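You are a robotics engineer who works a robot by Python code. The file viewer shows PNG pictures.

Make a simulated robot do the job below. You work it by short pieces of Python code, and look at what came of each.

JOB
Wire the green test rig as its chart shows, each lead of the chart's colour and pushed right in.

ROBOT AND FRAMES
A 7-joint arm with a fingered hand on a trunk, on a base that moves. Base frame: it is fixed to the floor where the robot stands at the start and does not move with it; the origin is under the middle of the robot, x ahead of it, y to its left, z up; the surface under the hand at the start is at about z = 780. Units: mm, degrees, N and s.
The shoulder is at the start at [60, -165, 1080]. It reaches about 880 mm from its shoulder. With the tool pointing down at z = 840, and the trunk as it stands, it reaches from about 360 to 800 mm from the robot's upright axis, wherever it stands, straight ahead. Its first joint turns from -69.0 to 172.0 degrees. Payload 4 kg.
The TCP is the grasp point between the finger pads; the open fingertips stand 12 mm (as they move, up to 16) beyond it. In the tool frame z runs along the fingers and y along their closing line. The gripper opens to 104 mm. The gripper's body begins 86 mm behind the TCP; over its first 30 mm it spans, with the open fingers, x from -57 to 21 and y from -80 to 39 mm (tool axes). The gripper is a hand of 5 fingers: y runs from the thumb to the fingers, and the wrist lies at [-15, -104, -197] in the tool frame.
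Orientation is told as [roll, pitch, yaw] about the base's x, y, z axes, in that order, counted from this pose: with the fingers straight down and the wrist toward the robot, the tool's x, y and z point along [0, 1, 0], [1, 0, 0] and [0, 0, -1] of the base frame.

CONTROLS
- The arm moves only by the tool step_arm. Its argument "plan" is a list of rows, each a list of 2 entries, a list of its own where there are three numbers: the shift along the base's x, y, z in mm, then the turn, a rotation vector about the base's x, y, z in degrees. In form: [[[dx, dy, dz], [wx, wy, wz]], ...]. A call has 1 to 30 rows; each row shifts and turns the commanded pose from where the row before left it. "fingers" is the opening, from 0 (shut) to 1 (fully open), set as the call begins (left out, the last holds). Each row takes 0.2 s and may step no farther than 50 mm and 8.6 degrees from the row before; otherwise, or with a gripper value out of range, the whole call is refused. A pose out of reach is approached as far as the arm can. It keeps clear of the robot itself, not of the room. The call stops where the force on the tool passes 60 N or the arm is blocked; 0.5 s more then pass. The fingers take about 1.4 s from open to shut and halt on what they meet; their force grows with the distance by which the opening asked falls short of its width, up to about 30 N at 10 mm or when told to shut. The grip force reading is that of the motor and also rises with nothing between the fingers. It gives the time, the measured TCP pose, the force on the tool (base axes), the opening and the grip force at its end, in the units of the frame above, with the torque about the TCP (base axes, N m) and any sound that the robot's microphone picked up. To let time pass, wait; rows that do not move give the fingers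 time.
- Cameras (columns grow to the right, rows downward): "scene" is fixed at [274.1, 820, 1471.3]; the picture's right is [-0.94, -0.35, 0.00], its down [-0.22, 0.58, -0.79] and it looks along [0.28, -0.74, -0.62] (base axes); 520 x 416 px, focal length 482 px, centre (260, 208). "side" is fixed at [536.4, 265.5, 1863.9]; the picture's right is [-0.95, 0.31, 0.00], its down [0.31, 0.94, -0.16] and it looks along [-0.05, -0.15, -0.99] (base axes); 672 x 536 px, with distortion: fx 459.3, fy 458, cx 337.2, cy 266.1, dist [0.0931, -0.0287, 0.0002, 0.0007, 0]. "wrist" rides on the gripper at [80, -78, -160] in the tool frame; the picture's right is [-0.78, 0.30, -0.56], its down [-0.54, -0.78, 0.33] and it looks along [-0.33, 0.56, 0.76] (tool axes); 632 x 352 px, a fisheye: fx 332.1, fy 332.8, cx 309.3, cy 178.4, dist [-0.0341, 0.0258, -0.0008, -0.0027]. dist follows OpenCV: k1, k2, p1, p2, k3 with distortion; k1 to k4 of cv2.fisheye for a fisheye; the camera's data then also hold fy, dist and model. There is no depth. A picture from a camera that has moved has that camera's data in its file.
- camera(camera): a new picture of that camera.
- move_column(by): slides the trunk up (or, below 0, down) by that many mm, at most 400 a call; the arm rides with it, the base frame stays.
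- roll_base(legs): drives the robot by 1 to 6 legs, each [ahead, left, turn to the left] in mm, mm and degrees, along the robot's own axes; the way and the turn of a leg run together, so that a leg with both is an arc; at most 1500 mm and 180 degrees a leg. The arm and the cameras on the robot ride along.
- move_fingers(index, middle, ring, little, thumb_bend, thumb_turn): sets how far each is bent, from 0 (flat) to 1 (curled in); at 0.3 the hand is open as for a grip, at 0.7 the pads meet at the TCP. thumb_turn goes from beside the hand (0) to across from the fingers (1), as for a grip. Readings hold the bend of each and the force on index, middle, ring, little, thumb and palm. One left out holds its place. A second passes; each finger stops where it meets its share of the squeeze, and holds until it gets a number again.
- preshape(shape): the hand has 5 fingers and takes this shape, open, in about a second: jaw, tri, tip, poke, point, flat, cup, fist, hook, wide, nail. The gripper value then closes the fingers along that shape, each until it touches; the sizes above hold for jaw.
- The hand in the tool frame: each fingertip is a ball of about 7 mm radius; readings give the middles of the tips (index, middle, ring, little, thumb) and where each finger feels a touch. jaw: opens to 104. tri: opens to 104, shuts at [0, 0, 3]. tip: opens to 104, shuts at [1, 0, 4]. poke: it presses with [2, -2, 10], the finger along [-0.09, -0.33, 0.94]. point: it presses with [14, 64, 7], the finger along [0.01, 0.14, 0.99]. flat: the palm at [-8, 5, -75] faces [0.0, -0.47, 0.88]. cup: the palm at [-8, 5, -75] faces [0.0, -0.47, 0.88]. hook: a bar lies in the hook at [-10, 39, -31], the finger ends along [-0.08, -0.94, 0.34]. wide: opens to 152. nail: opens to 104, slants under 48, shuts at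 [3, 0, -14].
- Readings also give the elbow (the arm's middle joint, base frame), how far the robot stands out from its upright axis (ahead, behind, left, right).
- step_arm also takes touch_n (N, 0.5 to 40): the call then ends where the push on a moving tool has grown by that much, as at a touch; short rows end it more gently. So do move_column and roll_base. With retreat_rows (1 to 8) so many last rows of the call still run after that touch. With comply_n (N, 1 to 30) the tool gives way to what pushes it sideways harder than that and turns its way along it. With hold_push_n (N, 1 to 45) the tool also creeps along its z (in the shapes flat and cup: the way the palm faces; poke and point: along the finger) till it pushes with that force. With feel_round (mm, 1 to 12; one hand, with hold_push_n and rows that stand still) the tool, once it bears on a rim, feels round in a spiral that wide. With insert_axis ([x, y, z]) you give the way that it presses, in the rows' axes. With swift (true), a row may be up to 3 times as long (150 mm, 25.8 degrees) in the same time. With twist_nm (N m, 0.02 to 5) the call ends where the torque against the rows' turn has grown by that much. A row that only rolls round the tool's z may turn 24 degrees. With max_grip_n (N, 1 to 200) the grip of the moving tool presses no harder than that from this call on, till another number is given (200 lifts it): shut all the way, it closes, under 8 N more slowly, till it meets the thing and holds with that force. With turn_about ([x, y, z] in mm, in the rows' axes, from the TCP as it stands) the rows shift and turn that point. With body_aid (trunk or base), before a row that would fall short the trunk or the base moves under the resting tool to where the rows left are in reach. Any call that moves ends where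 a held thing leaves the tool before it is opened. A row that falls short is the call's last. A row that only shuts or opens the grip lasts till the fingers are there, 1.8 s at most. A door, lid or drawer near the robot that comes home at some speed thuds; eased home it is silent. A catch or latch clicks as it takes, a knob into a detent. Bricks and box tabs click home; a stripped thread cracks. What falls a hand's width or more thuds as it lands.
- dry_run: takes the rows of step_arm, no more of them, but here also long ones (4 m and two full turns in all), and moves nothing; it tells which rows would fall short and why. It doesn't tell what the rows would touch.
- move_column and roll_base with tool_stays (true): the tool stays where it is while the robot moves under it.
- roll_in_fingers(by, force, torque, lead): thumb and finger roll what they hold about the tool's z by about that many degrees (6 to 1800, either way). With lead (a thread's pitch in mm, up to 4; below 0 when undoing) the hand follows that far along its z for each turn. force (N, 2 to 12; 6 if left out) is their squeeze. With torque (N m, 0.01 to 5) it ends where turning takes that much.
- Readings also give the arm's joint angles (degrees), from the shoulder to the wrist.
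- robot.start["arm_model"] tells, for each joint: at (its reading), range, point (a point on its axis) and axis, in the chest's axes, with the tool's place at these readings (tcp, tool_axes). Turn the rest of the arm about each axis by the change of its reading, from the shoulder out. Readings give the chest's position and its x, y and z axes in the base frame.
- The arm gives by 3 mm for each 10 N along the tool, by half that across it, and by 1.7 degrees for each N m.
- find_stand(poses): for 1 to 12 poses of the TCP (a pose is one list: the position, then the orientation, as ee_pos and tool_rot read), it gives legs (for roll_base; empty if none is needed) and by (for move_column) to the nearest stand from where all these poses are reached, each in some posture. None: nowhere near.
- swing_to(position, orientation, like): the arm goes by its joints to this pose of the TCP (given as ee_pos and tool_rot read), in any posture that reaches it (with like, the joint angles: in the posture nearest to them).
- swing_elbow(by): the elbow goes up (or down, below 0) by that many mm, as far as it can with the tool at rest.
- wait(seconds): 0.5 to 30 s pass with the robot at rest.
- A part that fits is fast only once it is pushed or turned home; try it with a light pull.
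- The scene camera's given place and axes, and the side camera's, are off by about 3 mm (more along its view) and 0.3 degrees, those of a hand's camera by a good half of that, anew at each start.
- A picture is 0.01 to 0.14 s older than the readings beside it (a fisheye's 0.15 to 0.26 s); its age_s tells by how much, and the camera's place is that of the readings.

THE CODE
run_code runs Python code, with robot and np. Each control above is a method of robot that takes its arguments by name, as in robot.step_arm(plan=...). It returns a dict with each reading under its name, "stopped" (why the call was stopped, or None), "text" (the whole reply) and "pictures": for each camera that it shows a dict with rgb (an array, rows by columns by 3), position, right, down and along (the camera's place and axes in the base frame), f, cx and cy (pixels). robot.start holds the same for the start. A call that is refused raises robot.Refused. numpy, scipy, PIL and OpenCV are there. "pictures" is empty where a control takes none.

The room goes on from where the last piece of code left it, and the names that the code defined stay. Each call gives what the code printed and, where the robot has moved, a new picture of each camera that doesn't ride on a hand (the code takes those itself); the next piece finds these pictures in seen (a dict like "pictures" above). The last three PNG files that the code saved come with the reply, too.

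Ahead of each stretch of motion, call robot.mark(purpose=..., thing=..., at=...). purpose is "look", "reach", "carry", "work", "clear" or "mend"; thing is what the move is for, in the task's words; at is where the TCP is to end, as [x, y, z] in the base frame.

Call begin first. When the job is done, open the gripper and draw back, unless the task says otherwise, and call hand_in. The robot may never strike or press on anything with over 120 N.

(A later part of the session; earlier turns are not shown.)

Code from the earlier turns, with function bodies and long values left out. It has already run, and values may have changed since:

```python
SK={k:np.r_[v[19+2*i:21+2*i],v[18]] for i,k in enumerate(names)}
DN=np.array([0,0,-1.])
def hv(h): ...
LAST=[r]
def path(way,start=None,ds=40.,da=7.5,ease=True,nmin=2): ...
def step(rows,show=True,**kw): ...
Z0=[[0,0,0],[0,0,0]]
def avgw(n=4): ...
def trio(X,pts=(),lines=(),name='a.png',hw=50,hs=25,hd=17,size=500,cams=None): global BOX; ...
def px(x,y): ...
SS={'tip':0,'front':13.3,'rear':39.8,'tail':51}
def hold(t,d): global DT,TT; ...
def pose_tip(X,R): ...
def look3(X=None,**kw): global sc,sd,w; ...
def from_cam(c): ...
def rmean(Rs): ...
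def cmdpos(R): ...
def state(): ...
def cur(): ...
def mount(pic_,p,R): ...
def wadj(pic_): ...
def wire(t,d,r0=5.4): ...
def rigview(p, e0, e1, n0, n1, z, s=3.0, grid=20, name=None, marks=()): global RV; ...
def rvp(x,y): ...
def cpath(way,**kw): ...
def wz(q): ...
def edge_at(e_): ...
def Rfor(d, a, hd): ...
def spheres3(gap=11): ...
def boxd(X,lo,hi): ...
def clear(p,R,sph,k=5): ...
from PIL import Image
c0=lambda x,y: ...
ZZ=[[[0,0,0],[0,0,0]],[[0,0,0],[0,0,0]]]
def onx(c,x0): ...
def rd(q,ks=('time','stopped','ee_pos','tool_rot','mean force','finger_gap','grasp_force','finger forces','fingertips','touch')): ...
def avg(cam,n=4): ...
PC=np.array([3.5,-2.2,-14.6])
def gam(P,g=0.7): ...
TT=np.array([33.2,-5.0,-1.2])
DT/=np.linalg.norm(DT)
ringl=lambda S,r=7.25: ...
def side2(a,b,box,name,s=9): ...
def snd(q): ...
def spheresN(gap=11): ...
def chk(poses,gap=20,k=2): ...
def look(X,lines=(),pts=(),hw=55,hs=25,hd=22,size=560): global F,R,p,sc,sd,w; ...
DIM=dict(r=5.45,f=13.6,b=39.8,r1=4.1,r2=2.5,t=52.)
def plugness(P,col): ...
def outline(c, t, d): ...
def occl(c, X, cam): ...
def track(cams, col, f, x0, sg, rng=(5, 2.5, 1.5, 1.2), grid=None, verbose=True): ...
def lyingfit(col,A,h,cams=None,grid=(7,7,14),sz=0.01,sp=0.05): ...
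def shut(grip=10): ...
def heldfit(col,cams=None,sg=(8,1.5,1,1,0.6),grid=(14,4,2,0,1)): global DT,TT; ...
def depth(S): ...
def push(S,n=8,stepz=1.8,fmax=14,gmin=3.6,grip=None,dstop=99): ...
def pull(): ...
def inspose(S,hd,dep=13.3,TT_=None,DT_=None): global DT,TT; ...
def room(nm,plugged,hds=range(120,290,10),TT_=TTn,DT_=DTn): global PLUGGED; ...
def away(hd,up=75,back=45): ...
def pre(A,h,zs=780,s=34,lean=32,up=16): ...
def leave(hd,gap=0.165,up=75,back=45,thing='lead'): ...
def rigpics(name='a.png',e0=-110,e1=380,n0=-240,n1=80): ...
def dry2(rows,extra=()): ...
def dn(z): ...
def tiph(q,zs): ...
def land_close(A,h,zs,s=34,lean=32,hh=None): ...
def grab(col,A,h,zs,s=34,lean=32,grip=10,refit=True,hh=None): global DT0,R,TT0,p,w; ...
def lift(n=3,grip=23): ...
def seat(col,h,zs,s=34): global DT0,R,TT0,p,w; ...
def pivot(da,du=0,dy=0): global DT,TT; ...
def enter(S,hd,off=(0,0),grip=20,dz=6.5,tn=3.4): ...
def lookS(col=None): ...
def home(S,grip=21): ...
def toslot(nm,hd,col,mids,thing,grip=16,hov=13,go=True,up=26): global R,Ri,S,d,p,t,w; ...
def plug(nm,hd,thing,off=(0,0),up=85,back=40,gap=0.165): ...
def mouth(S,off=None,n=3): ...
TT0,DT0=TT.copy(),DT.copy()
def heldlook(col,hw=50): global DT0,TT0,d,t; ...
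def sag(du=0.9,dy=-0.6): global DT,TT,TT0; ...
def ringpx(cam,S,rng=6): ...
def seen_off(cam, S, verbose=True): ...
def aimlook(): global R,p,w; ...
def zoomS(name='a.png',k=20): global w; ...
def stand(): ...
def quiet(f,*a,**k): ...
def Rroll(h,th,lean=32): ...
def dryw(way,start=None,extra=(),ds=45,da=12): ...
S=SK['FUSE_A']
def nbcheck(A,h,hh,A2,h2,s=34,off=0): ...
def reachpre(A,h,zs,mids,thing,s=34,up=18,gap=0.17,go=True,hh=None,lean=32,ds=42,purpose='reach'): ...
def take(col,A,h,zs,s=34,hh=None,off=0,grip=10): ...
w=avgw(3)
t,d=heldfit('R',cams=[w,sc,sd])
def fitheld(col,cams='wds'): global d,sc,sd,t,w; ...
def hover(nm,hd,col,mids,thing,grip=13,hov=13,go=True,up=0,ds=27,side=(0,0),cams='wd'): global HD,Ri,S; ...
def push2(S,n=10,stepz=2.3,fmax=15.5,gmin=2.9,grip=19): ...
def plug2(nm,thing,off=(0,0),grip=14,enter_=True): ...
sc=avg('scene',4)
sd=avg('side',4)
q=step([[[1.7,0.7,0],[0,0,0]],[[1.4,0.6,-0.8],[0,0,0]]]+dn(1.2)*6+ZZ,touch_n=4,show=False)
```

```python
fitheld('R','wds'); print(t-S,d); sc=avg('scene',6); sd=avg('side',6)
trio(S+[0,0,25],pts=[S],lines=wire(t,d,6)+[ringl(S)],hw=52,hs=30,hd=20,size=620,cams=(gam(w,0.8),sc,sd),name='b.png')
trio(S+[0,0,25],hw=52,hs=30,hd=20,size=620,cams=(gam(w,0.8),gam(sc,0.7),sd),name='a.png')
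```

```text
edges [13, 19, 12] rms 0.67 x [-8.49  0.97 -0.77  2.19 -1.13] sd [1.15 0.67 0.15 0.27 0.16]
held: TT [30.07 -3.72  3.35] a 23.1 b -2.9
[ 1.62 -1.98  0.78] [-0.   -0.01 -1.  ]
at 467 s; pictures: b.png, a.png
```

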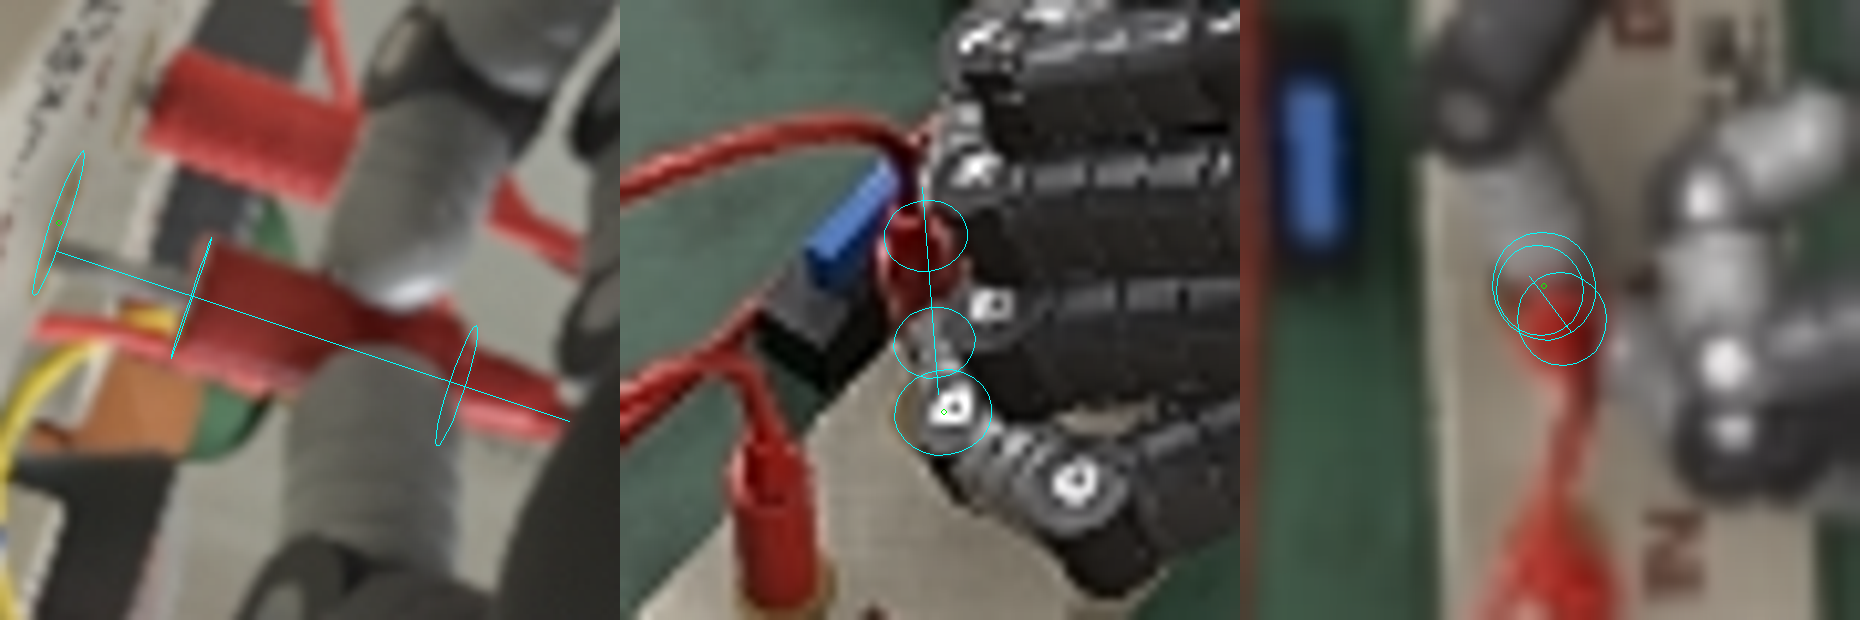

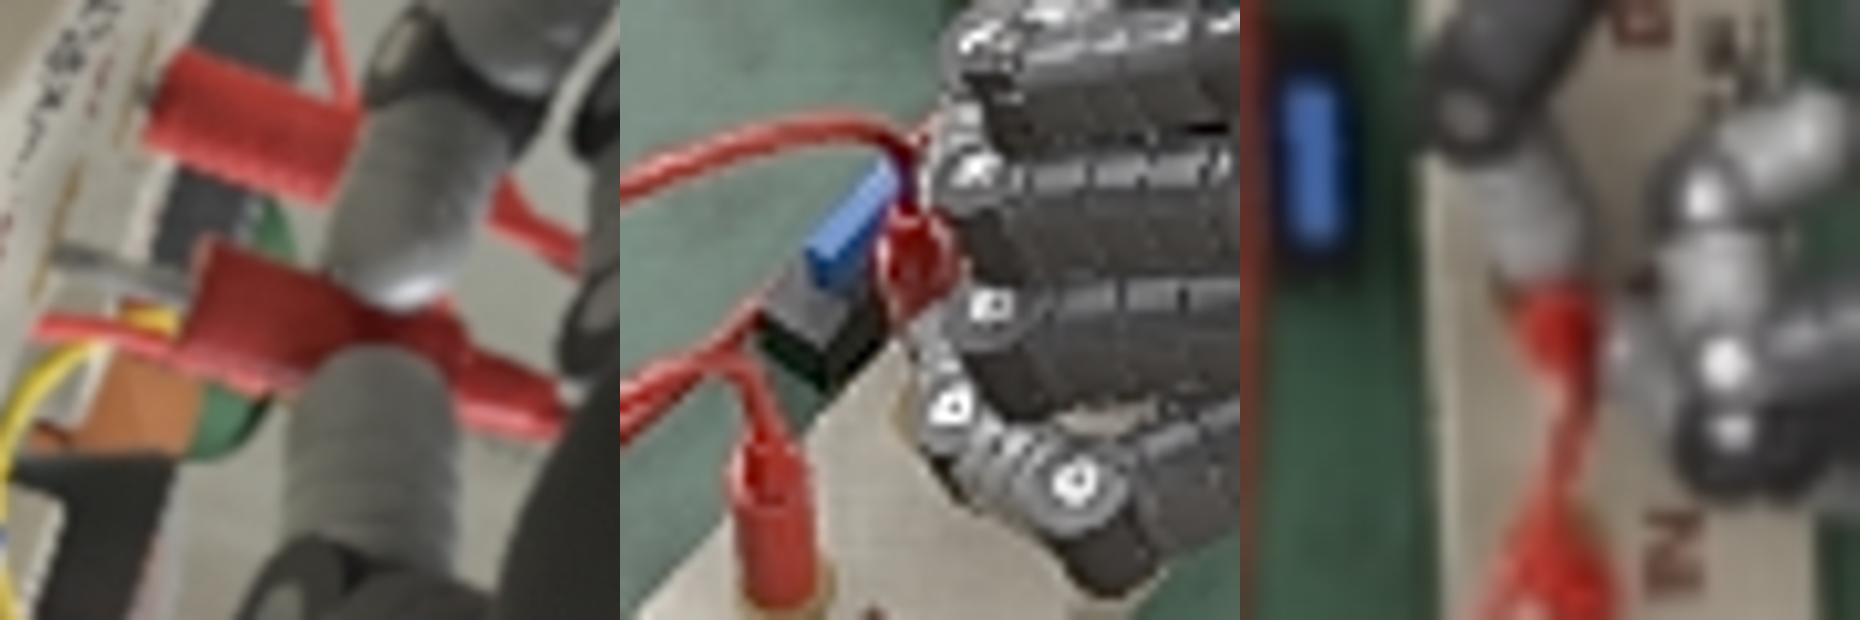

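```python
S2=SK['FUSE_IN']; t2=S2-[0,0,13.6]
L=wire(S,DN,6)+[ringl(S),ringl(S2)]+wire(t2,DN,6)
sc=avg('scene',10); sd=avg('side',10); w=avgw(6)
X=(S+S2)/2+[0,0,22]
trio(X,lines=L,hw=60,hs=26,hd=19,size=900,cams=(gam(w,0.8),gam(sc,0.75),sd),name='b.png')
trio(X,hw=60,hs=26,hd=19,size=900,cams=(gam(w,0.8),gam(sc,0.75),sd),name='a.png'); print(LAST[0]['fingertips'],LAST[0]['touch'],DIM,SS)
for nm in 'ab':
    I=Image.open(nm+'.png'); I.crop((900,0,2700,900)).save(nm+'.png')
```

```text
[[5.2, 8.7, -13.1], [-9.7, -2.6, -57.9], [-26.4, -4.9, -64.8], [-36.9, -5.6, -70.4], [1.9, -10.7, -14.7]] [[2.5, 4.4, -9.8], None, None, None, [0.3, -6.1, -9.5]] {'r': 6.0, 'f': 13.6, 'b': 40.3, 'r1': 4.5, 'r2': 2.8, 't': 53.0} {'tip': 0, 'front': 13.6, 'rear': 40.3, 'tail': 53}
at 467 s; pictures: a.png, b.png
```

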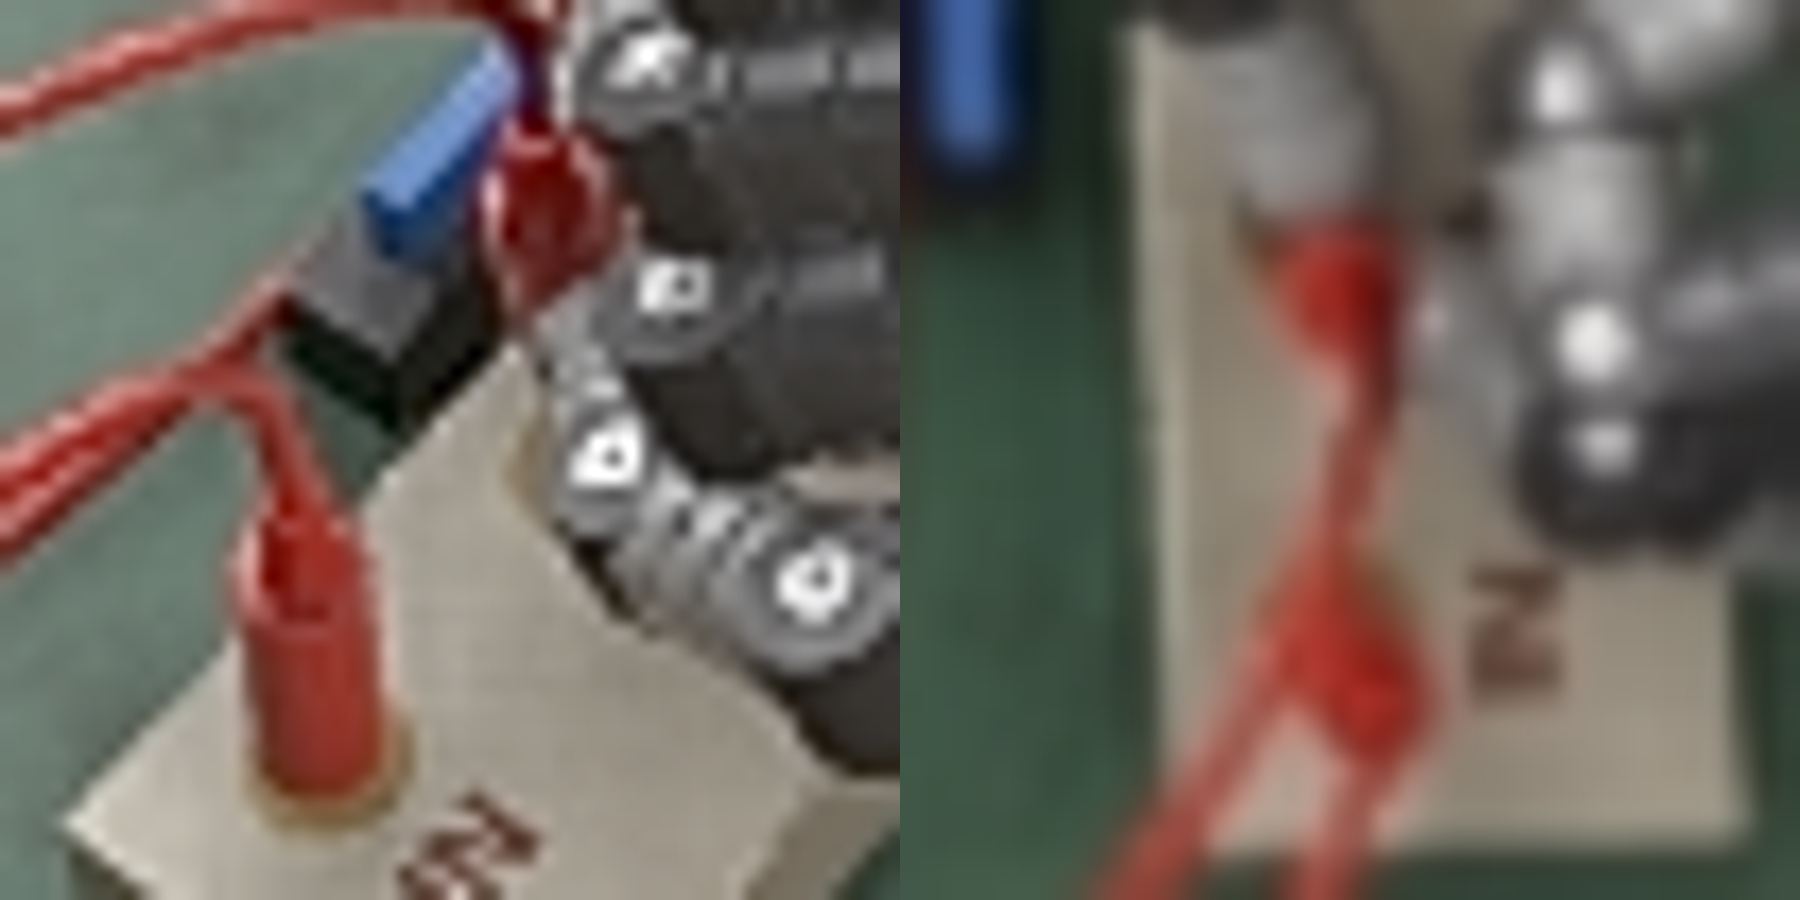

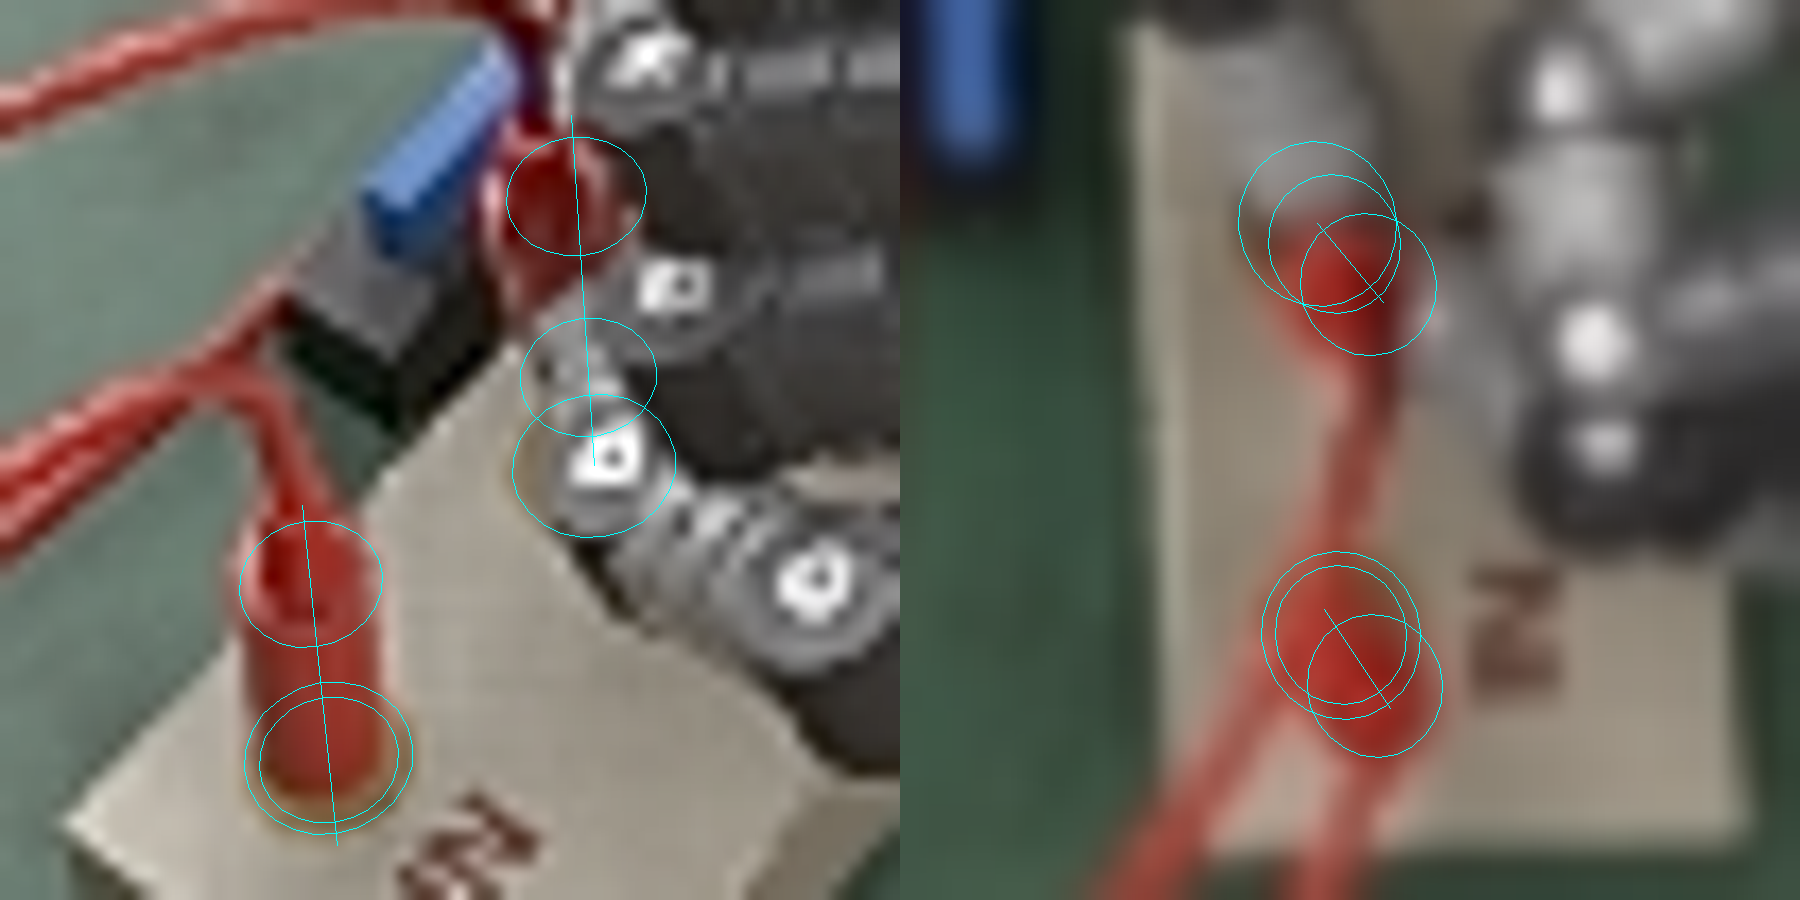

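```python
q=step([[[-0.8,1.3,0.3],[0,0,0]],[[-0.8,1.3,0],[0,0,0]]]+dn(1.1)*5+ZZ,touch_n=4.2,show=False); rd(q,('stopped','ee_pos','mean force','wrist_force','finger_gap','finger forces')); print(depth(S),state()['parts'])
fitheld('R','wd'); print(t-S,d); zoomS()
```

```text
stopped None; ee_pos [478.5, 437.4, 845.4]; mean force [0.06, -0.05, 3.73]; wrist_force [-0.7, 0.0, 3.7]; finger_gap 5.3; finger forces [11.5, 0.0, 0.0, 0.2, 11.7, 0.1]
3.2456888841510363 (array([478.5, 437.4, 845.4]), array([479.66, 436.89, 845.33]), array([478.77, 435.95, 844.11]))
edges [7, 17] rms 0.58 x [-2.76 -0.35 -0.21  1.29 -0.93] sd [1.72 0.89 0.21 0.36 0.19]
held: TT [29.58 -4.32  5.75] a 28.9 b -4.2
[ 3.62  2.   -3.78] [ 0.1   0.   -0.99]
at 469 s; pictures: scene, side, a.png
```

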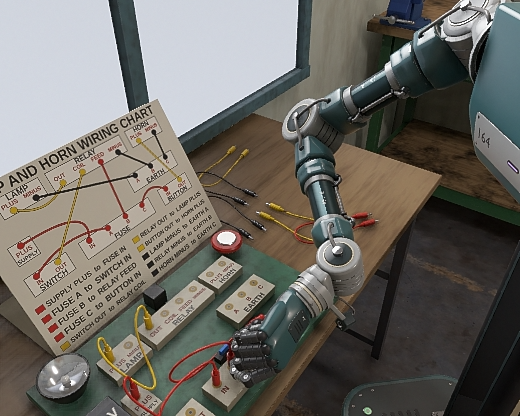

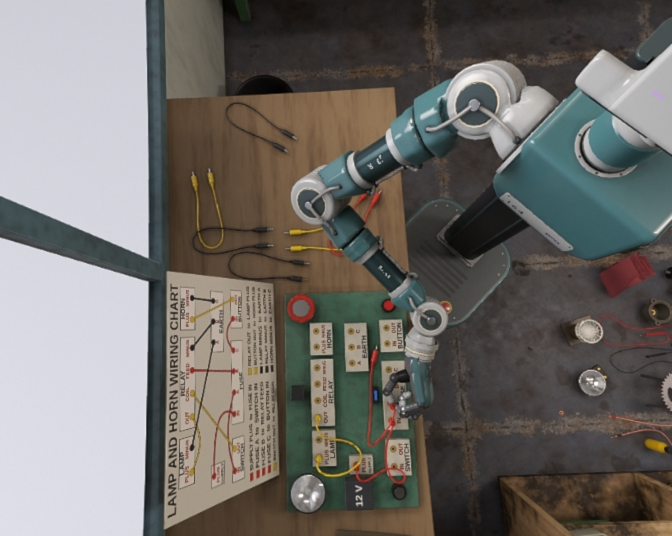

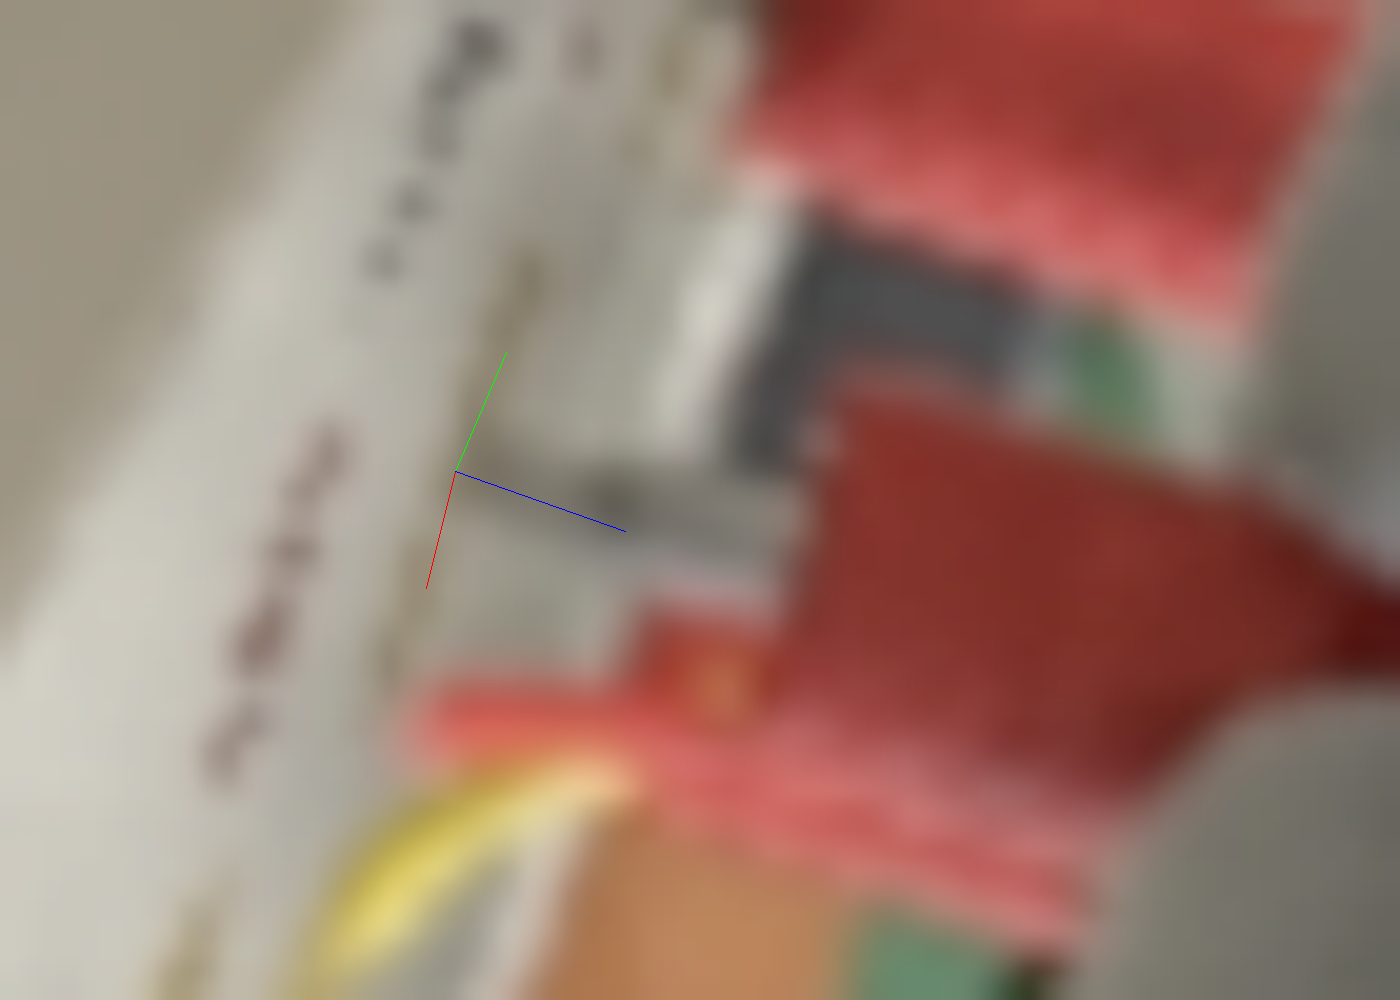

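```python
hold(S-[0,0,3.5],DN); r_=push2(S); print(r_); zoomS()
```

```text
depth 5.8 [-0.28, -1.47, 2.23] 3.3 15.5 17.0 []
  depth 8.1 [-0.04, -1.89, 3.7] 4.1 14.8 16.1 []
  depth 12.7 [-2.71, -0.67, 1.11] 0.2 0.0 0.0 []
slip
at 471 s; pictures: scene, side, a.png
```

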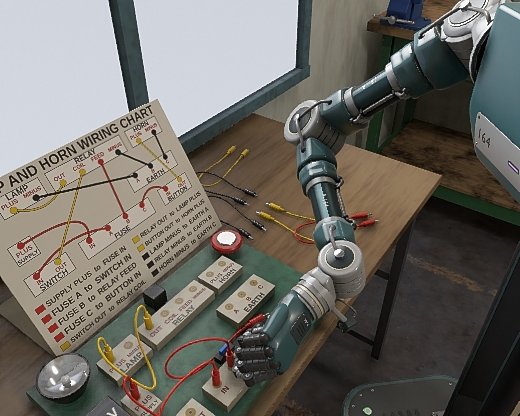

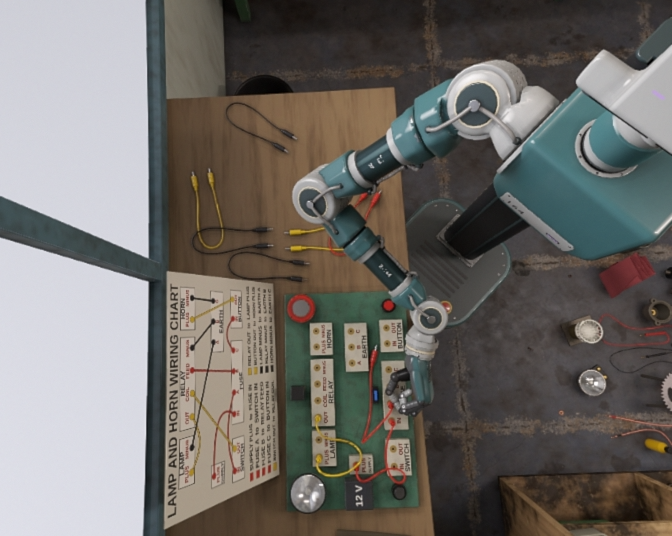

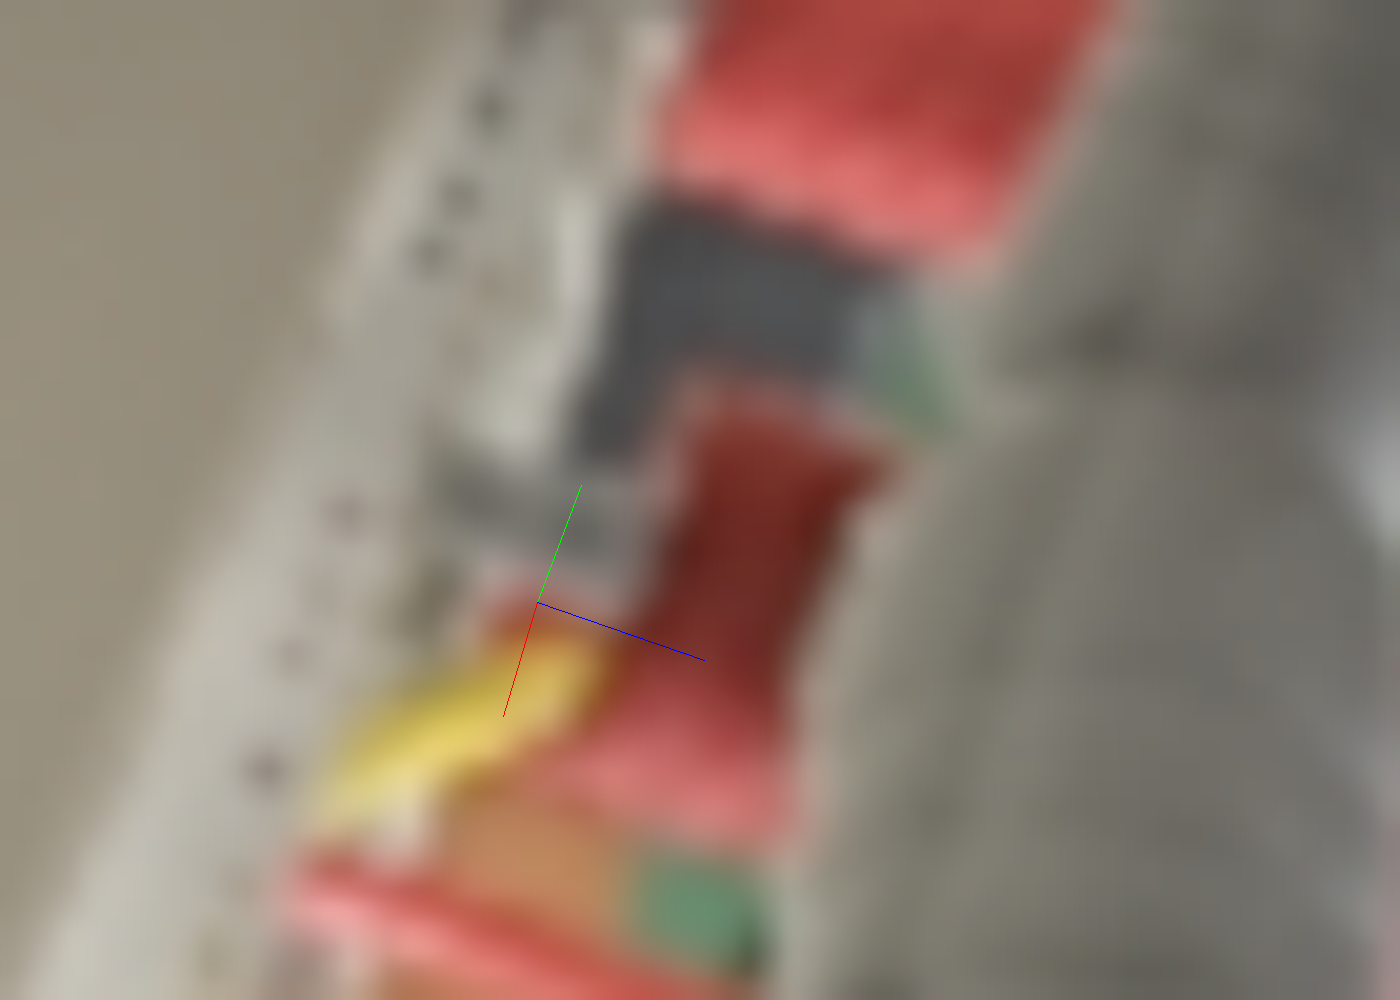

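```python
p,R=cur(); print('pinch-S',p+R@PC-S)
def regrip(S,dep,s=33,off=-0.5,grip=16,gap=0.175):
    global TT0,DT0
    p,R=cur(); G=S+[0,0,s-dep]+off*hv(HD); pg=G-R@PC; print('shift',pg-p,clear(pg,R,spheresN(18),3))
    robot.mark(purpose='mend',thing='plug',at=pg.tolist())
    q=step([[(1.0*hv(HD)).tolist(),[0,0,0]],Z0],fingers=gap,show=False)
    p,R=cur(); rows=path([(pg,R)],start=(p,R),ds=4,ease=False)[0]
    q=step(rows+ZZ,show=False); rd(q,('mean force','finger forces'))
    q=step([Z0]*3,fingers=0.0,max_grip_n=grip,show=False); rd(q,('ee_pos','mean force','finger_gap','grasp_force','finger forces','fingertips','touch'))
    hold(S-[0,0,dep],DN); print('offset',(TT-PC)@np.cross(DT,[0,1,0]),'s',(TT-PC)@DT); return q
q=regrip(S,6.5); look(S+[0,0,16],lines=wire(S-[0,0,6.5],DN,6)+[ringl(S)],hw=50,hs=22,hd=18,size=620)
```

```text
pinch-S [-7.79 -3.21 19.28]
shift [8.26 3.38 7.22] [(10.4, 'itip', 'FUSE_IN'), (10.7, 'iDIP', 'FUSE_IN'), (17.0, 'tIP', 'fuse')]
mean force [0.07, 0.26, -0.25]; finger forces [0.0, 0.1, 0.1, 0.1, 0.1, 0.0]
ee_pos [483.3, 438.2, 844.0]; mean force [-0.05, -0.01, 0.12]; finger_gap 5.8; grasp_force 15.8; finger forces [12.9, 0.0, 0.0, 0.1, 12.5, 0.0]; fingertips [[5.4, 8.0, -14.3], [-7.4, -2.7, -56.2], [-24.0, -6.8, -62.8], [-36.3, -6.6, -67.7], [3.5, -13.1, -15.0]]; touch [[4.4, 3.4, -11.5], None, None, None, [3.5, -8.3, -12.9]]
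offset 0.43136738959250015 s 33.31589584191928
at 476 s; pictures: scene, side, a.png
```

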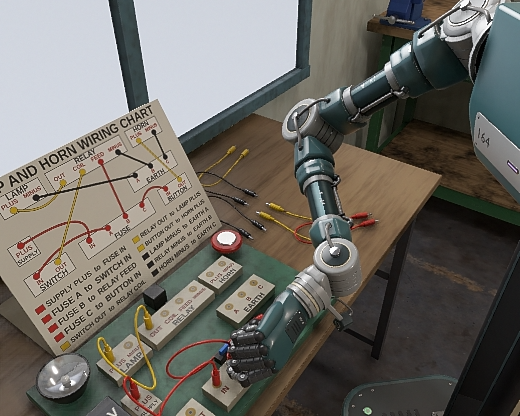

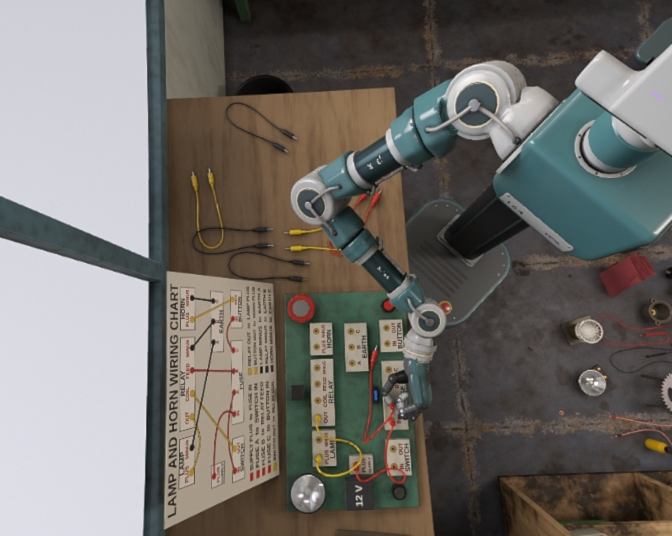

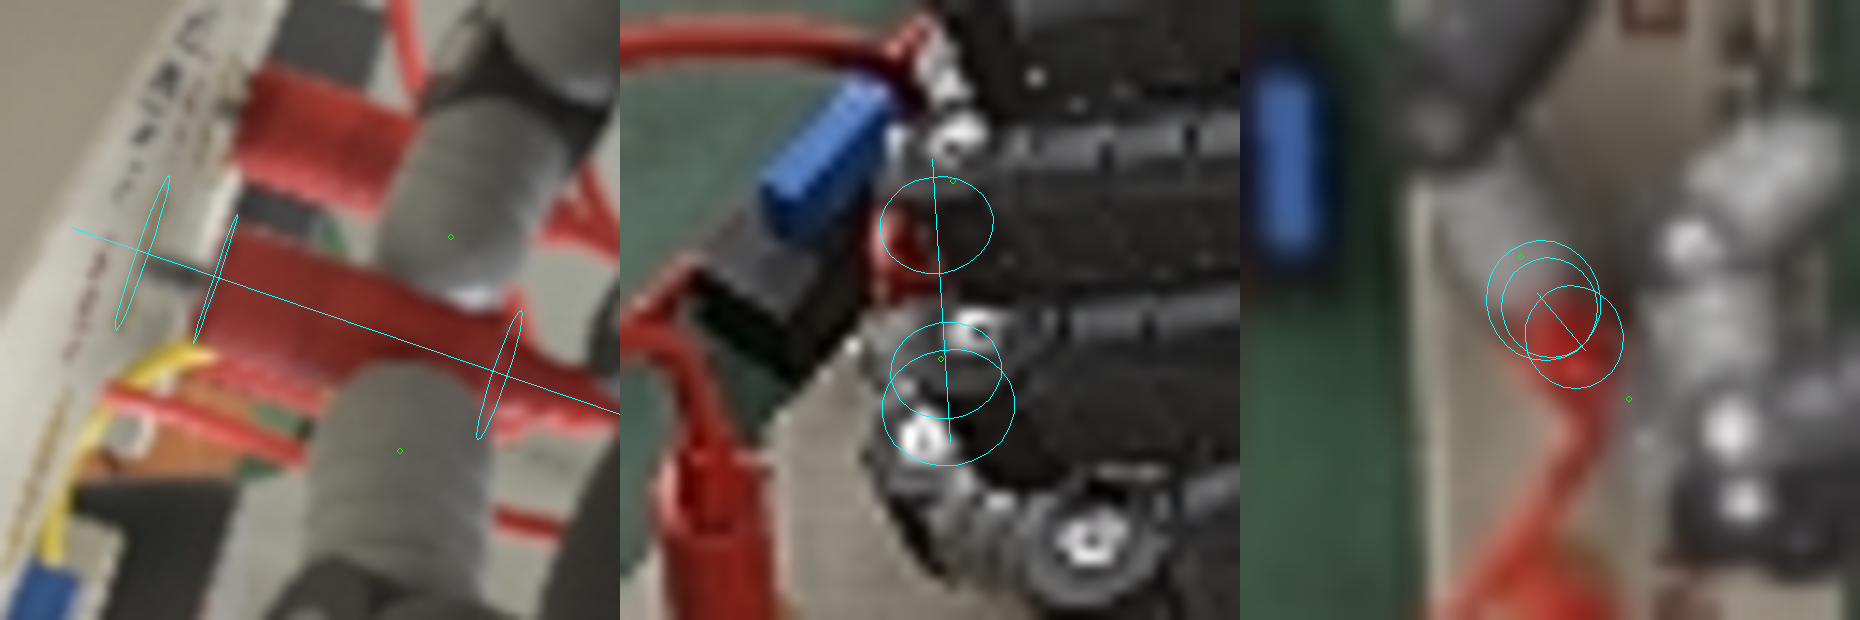

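```python
robot.mark(purpose='work',thing='red lead, FUSE A',at=inspose(S,HD)[0].tolist())
r_=push2(S,grip=21); print(r_); look(S+[0,0,12],lines=wire(S-[0,0,13.6],DN,6)+[ringl(S)],hw=45,hs=22,hd=18,size=620); zoomS('b.png')
```

```text
depth 6.6 [0.31, -1.55, 3.89] 4.6 18.3 18.1 []
  depth 7.3 [-0.35, -1.77, 7.31] 4.6 19.0 18.6 []
  depth 9.6 [-0.62, -0.88, 10.91] 4.7 19.4 19.2 []
  depth 10.1 [-0.79, -1.1, 12.15] 4.7 19.8 19.7 []
  depth 10.7 [-1.07, -1.54, 14.87] 5.0 20.1 21.3 []
  depth 13.1 [-1.05, -1.99, 15.95] 5.1 20.2 22.0 []
force
at 480 s; pictures: scene, side, a.png, b.png
```

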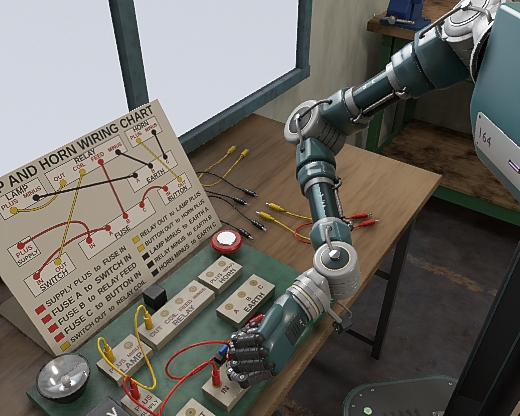

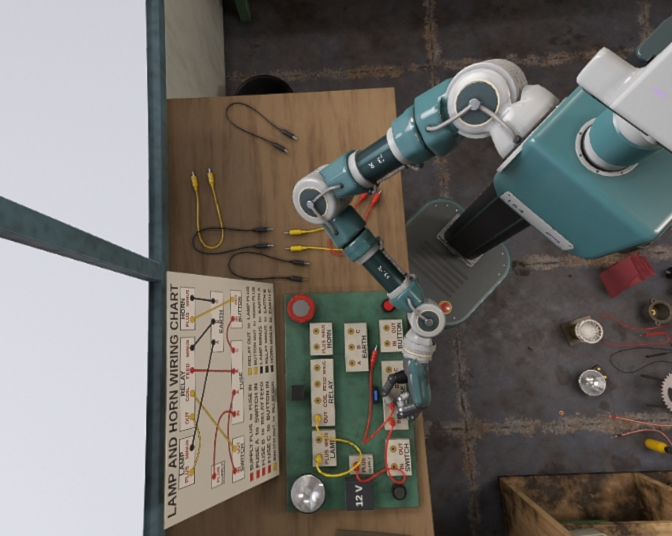

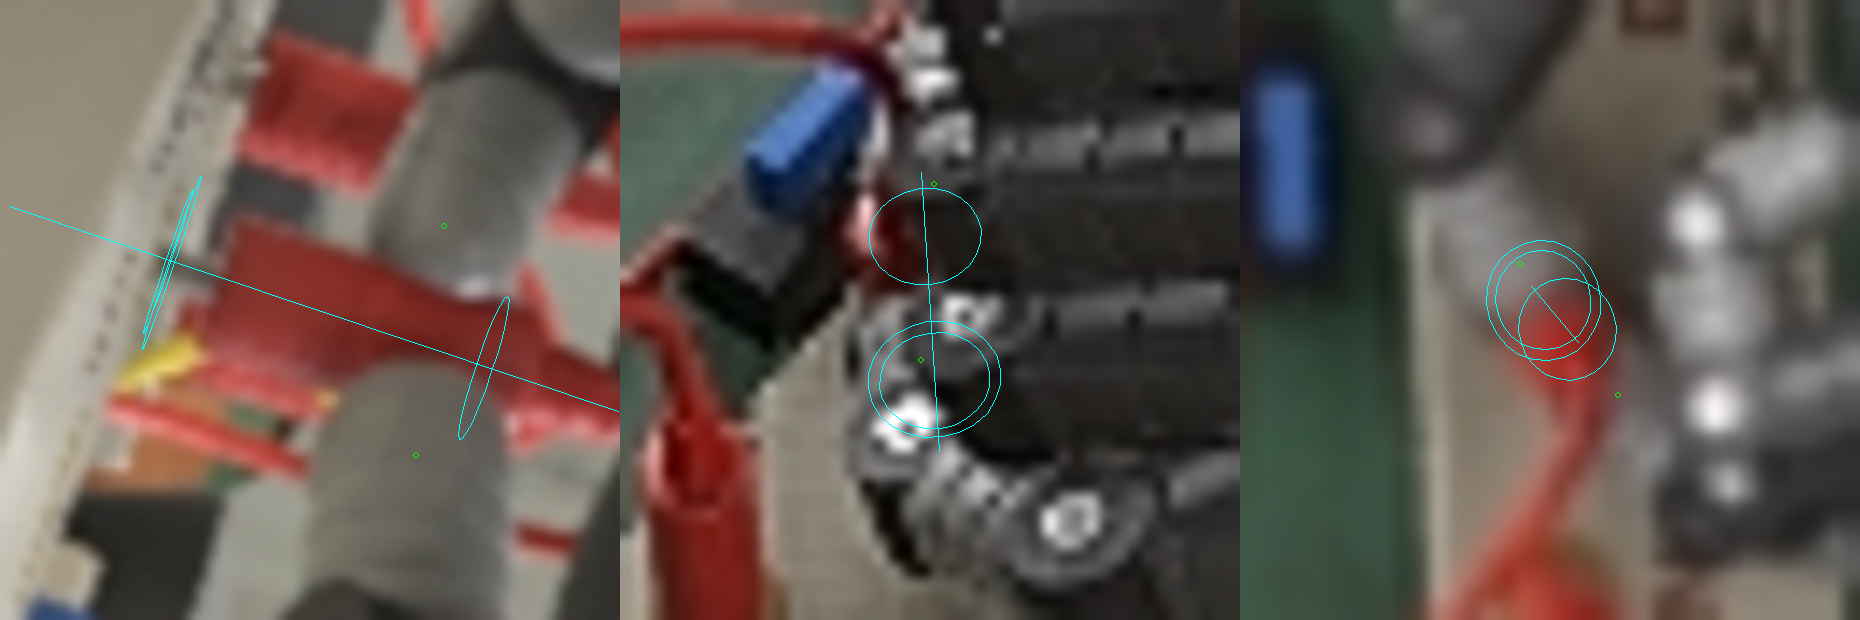

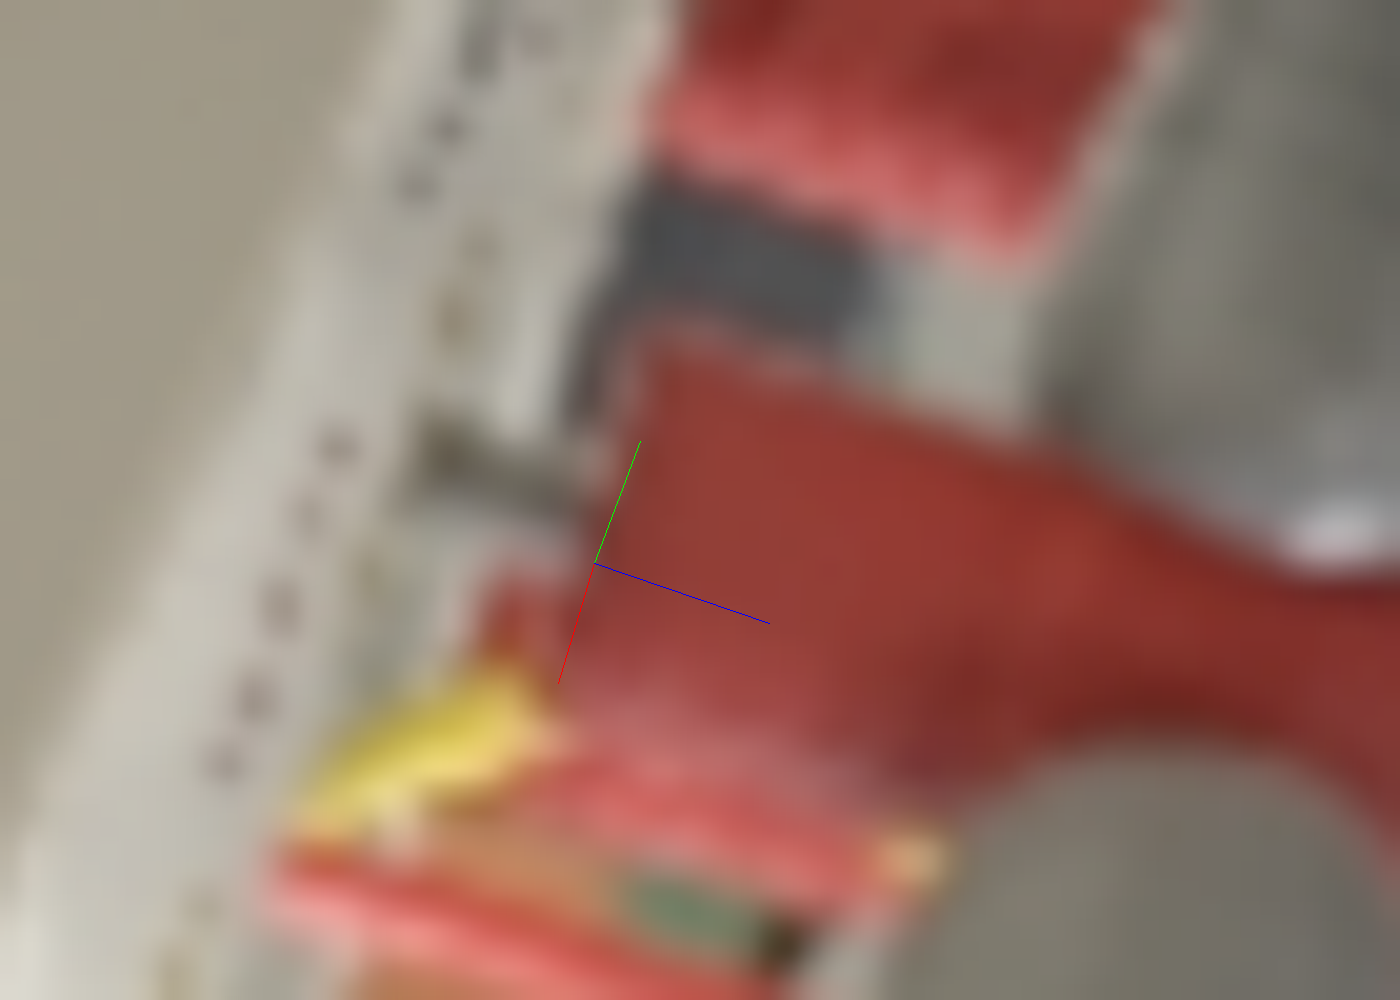

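```python
for c in ([-0.5,-1.6,0],[-0.2,-0.8,-1.5],[0,0,-1.8]):
    q=step([[c,[0,0,0]]]+ZZ,show=False); print(q['ee_pos'],q['mean force'],q['finger_gap'],q['finger forces'][0],snd(q))
    if snd(q) or q['mean force'][2]>19 or q['finger_gap']<3: break
zoomS()
```

```text
[482.7, 435.4, 835.9] [-0.49, 0.09, 10.15] 5.0 20.5 [('heard', 'snap')]
at 481 s; pictures: scene, side, a.png
```

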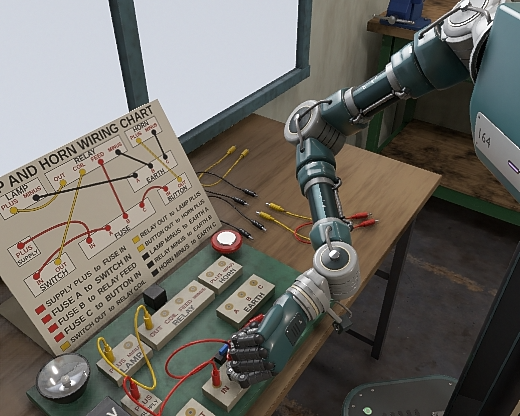

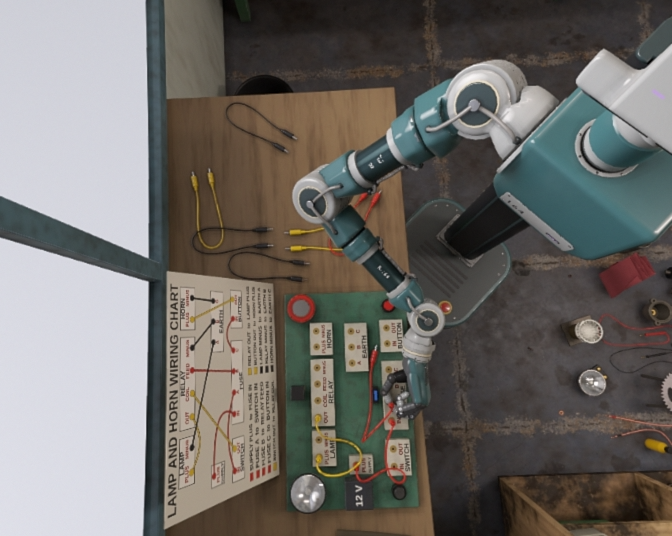

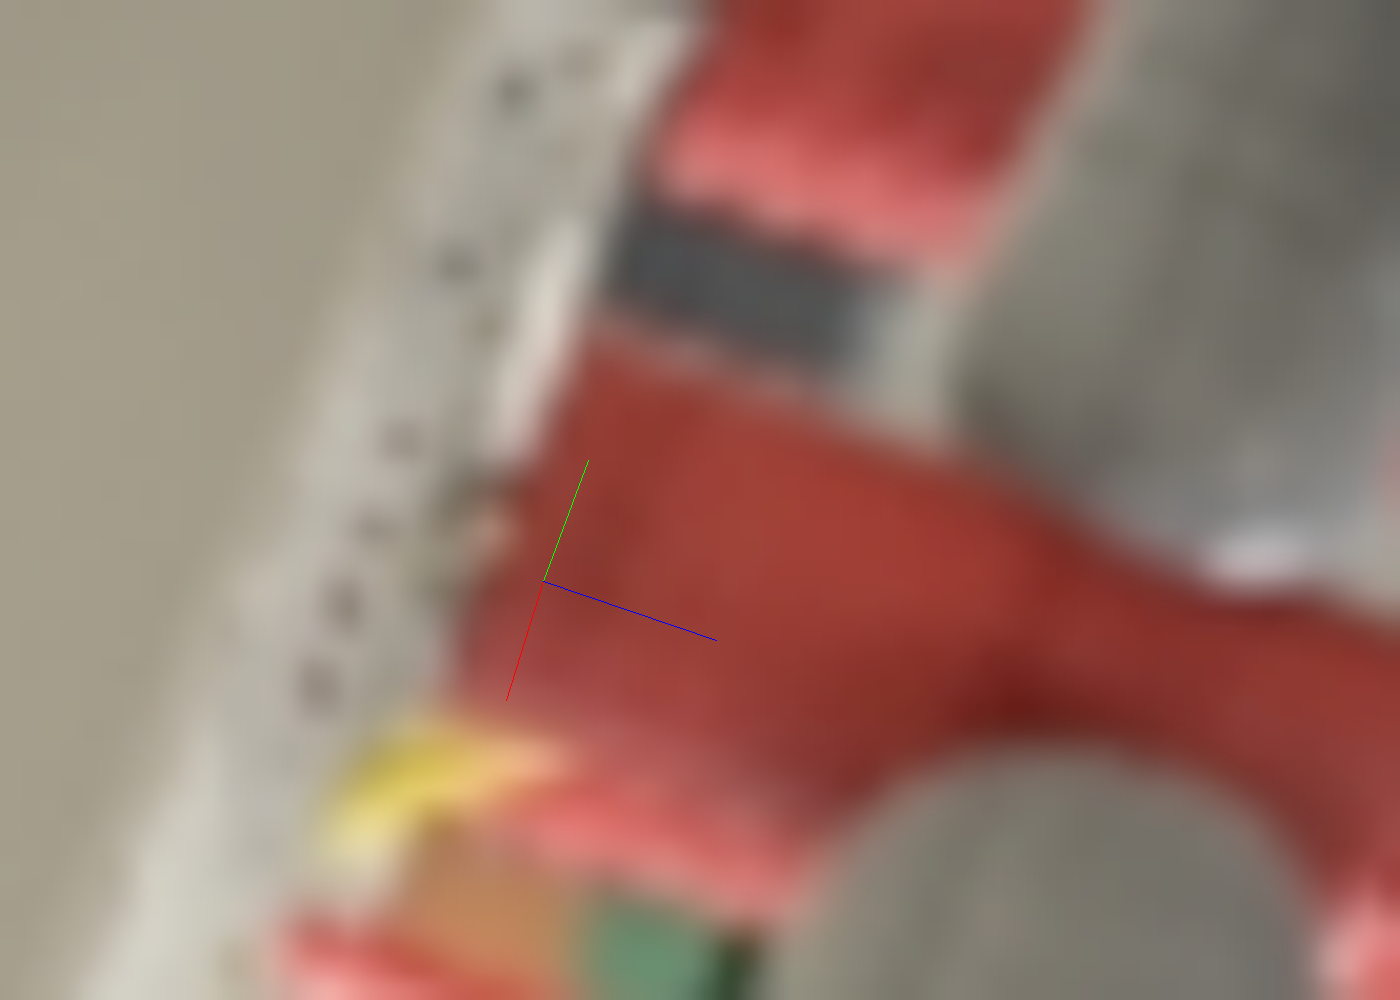

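```python
for c in ([0,0,-1.8],[0,0,-1.8],[0,0,-1.5]):
    q=step([[c,[0,0,0]]]+ZZ,show=False); print(q['ee_pos'],q['mean force'],q['finger_gap'],q['finger forces'][0],snd(q))
    if q['mean force'][2]>15 or q['finger_gap']<3: break
zoomS()
```

```text
[483.6, 436.7, 835.2] [-0.98, -0.06, 10.81] 5.0 20.4 []
[483.4, 436.8, 835.0] [0.11, -0.86, 13.58] 5.0 20.4 []
[483.6, 436.3, 833.1] [-1.28, -2.56, 17.31] 5.1 19.6 []
at 483 s; pictures: scene, side, a.png
```

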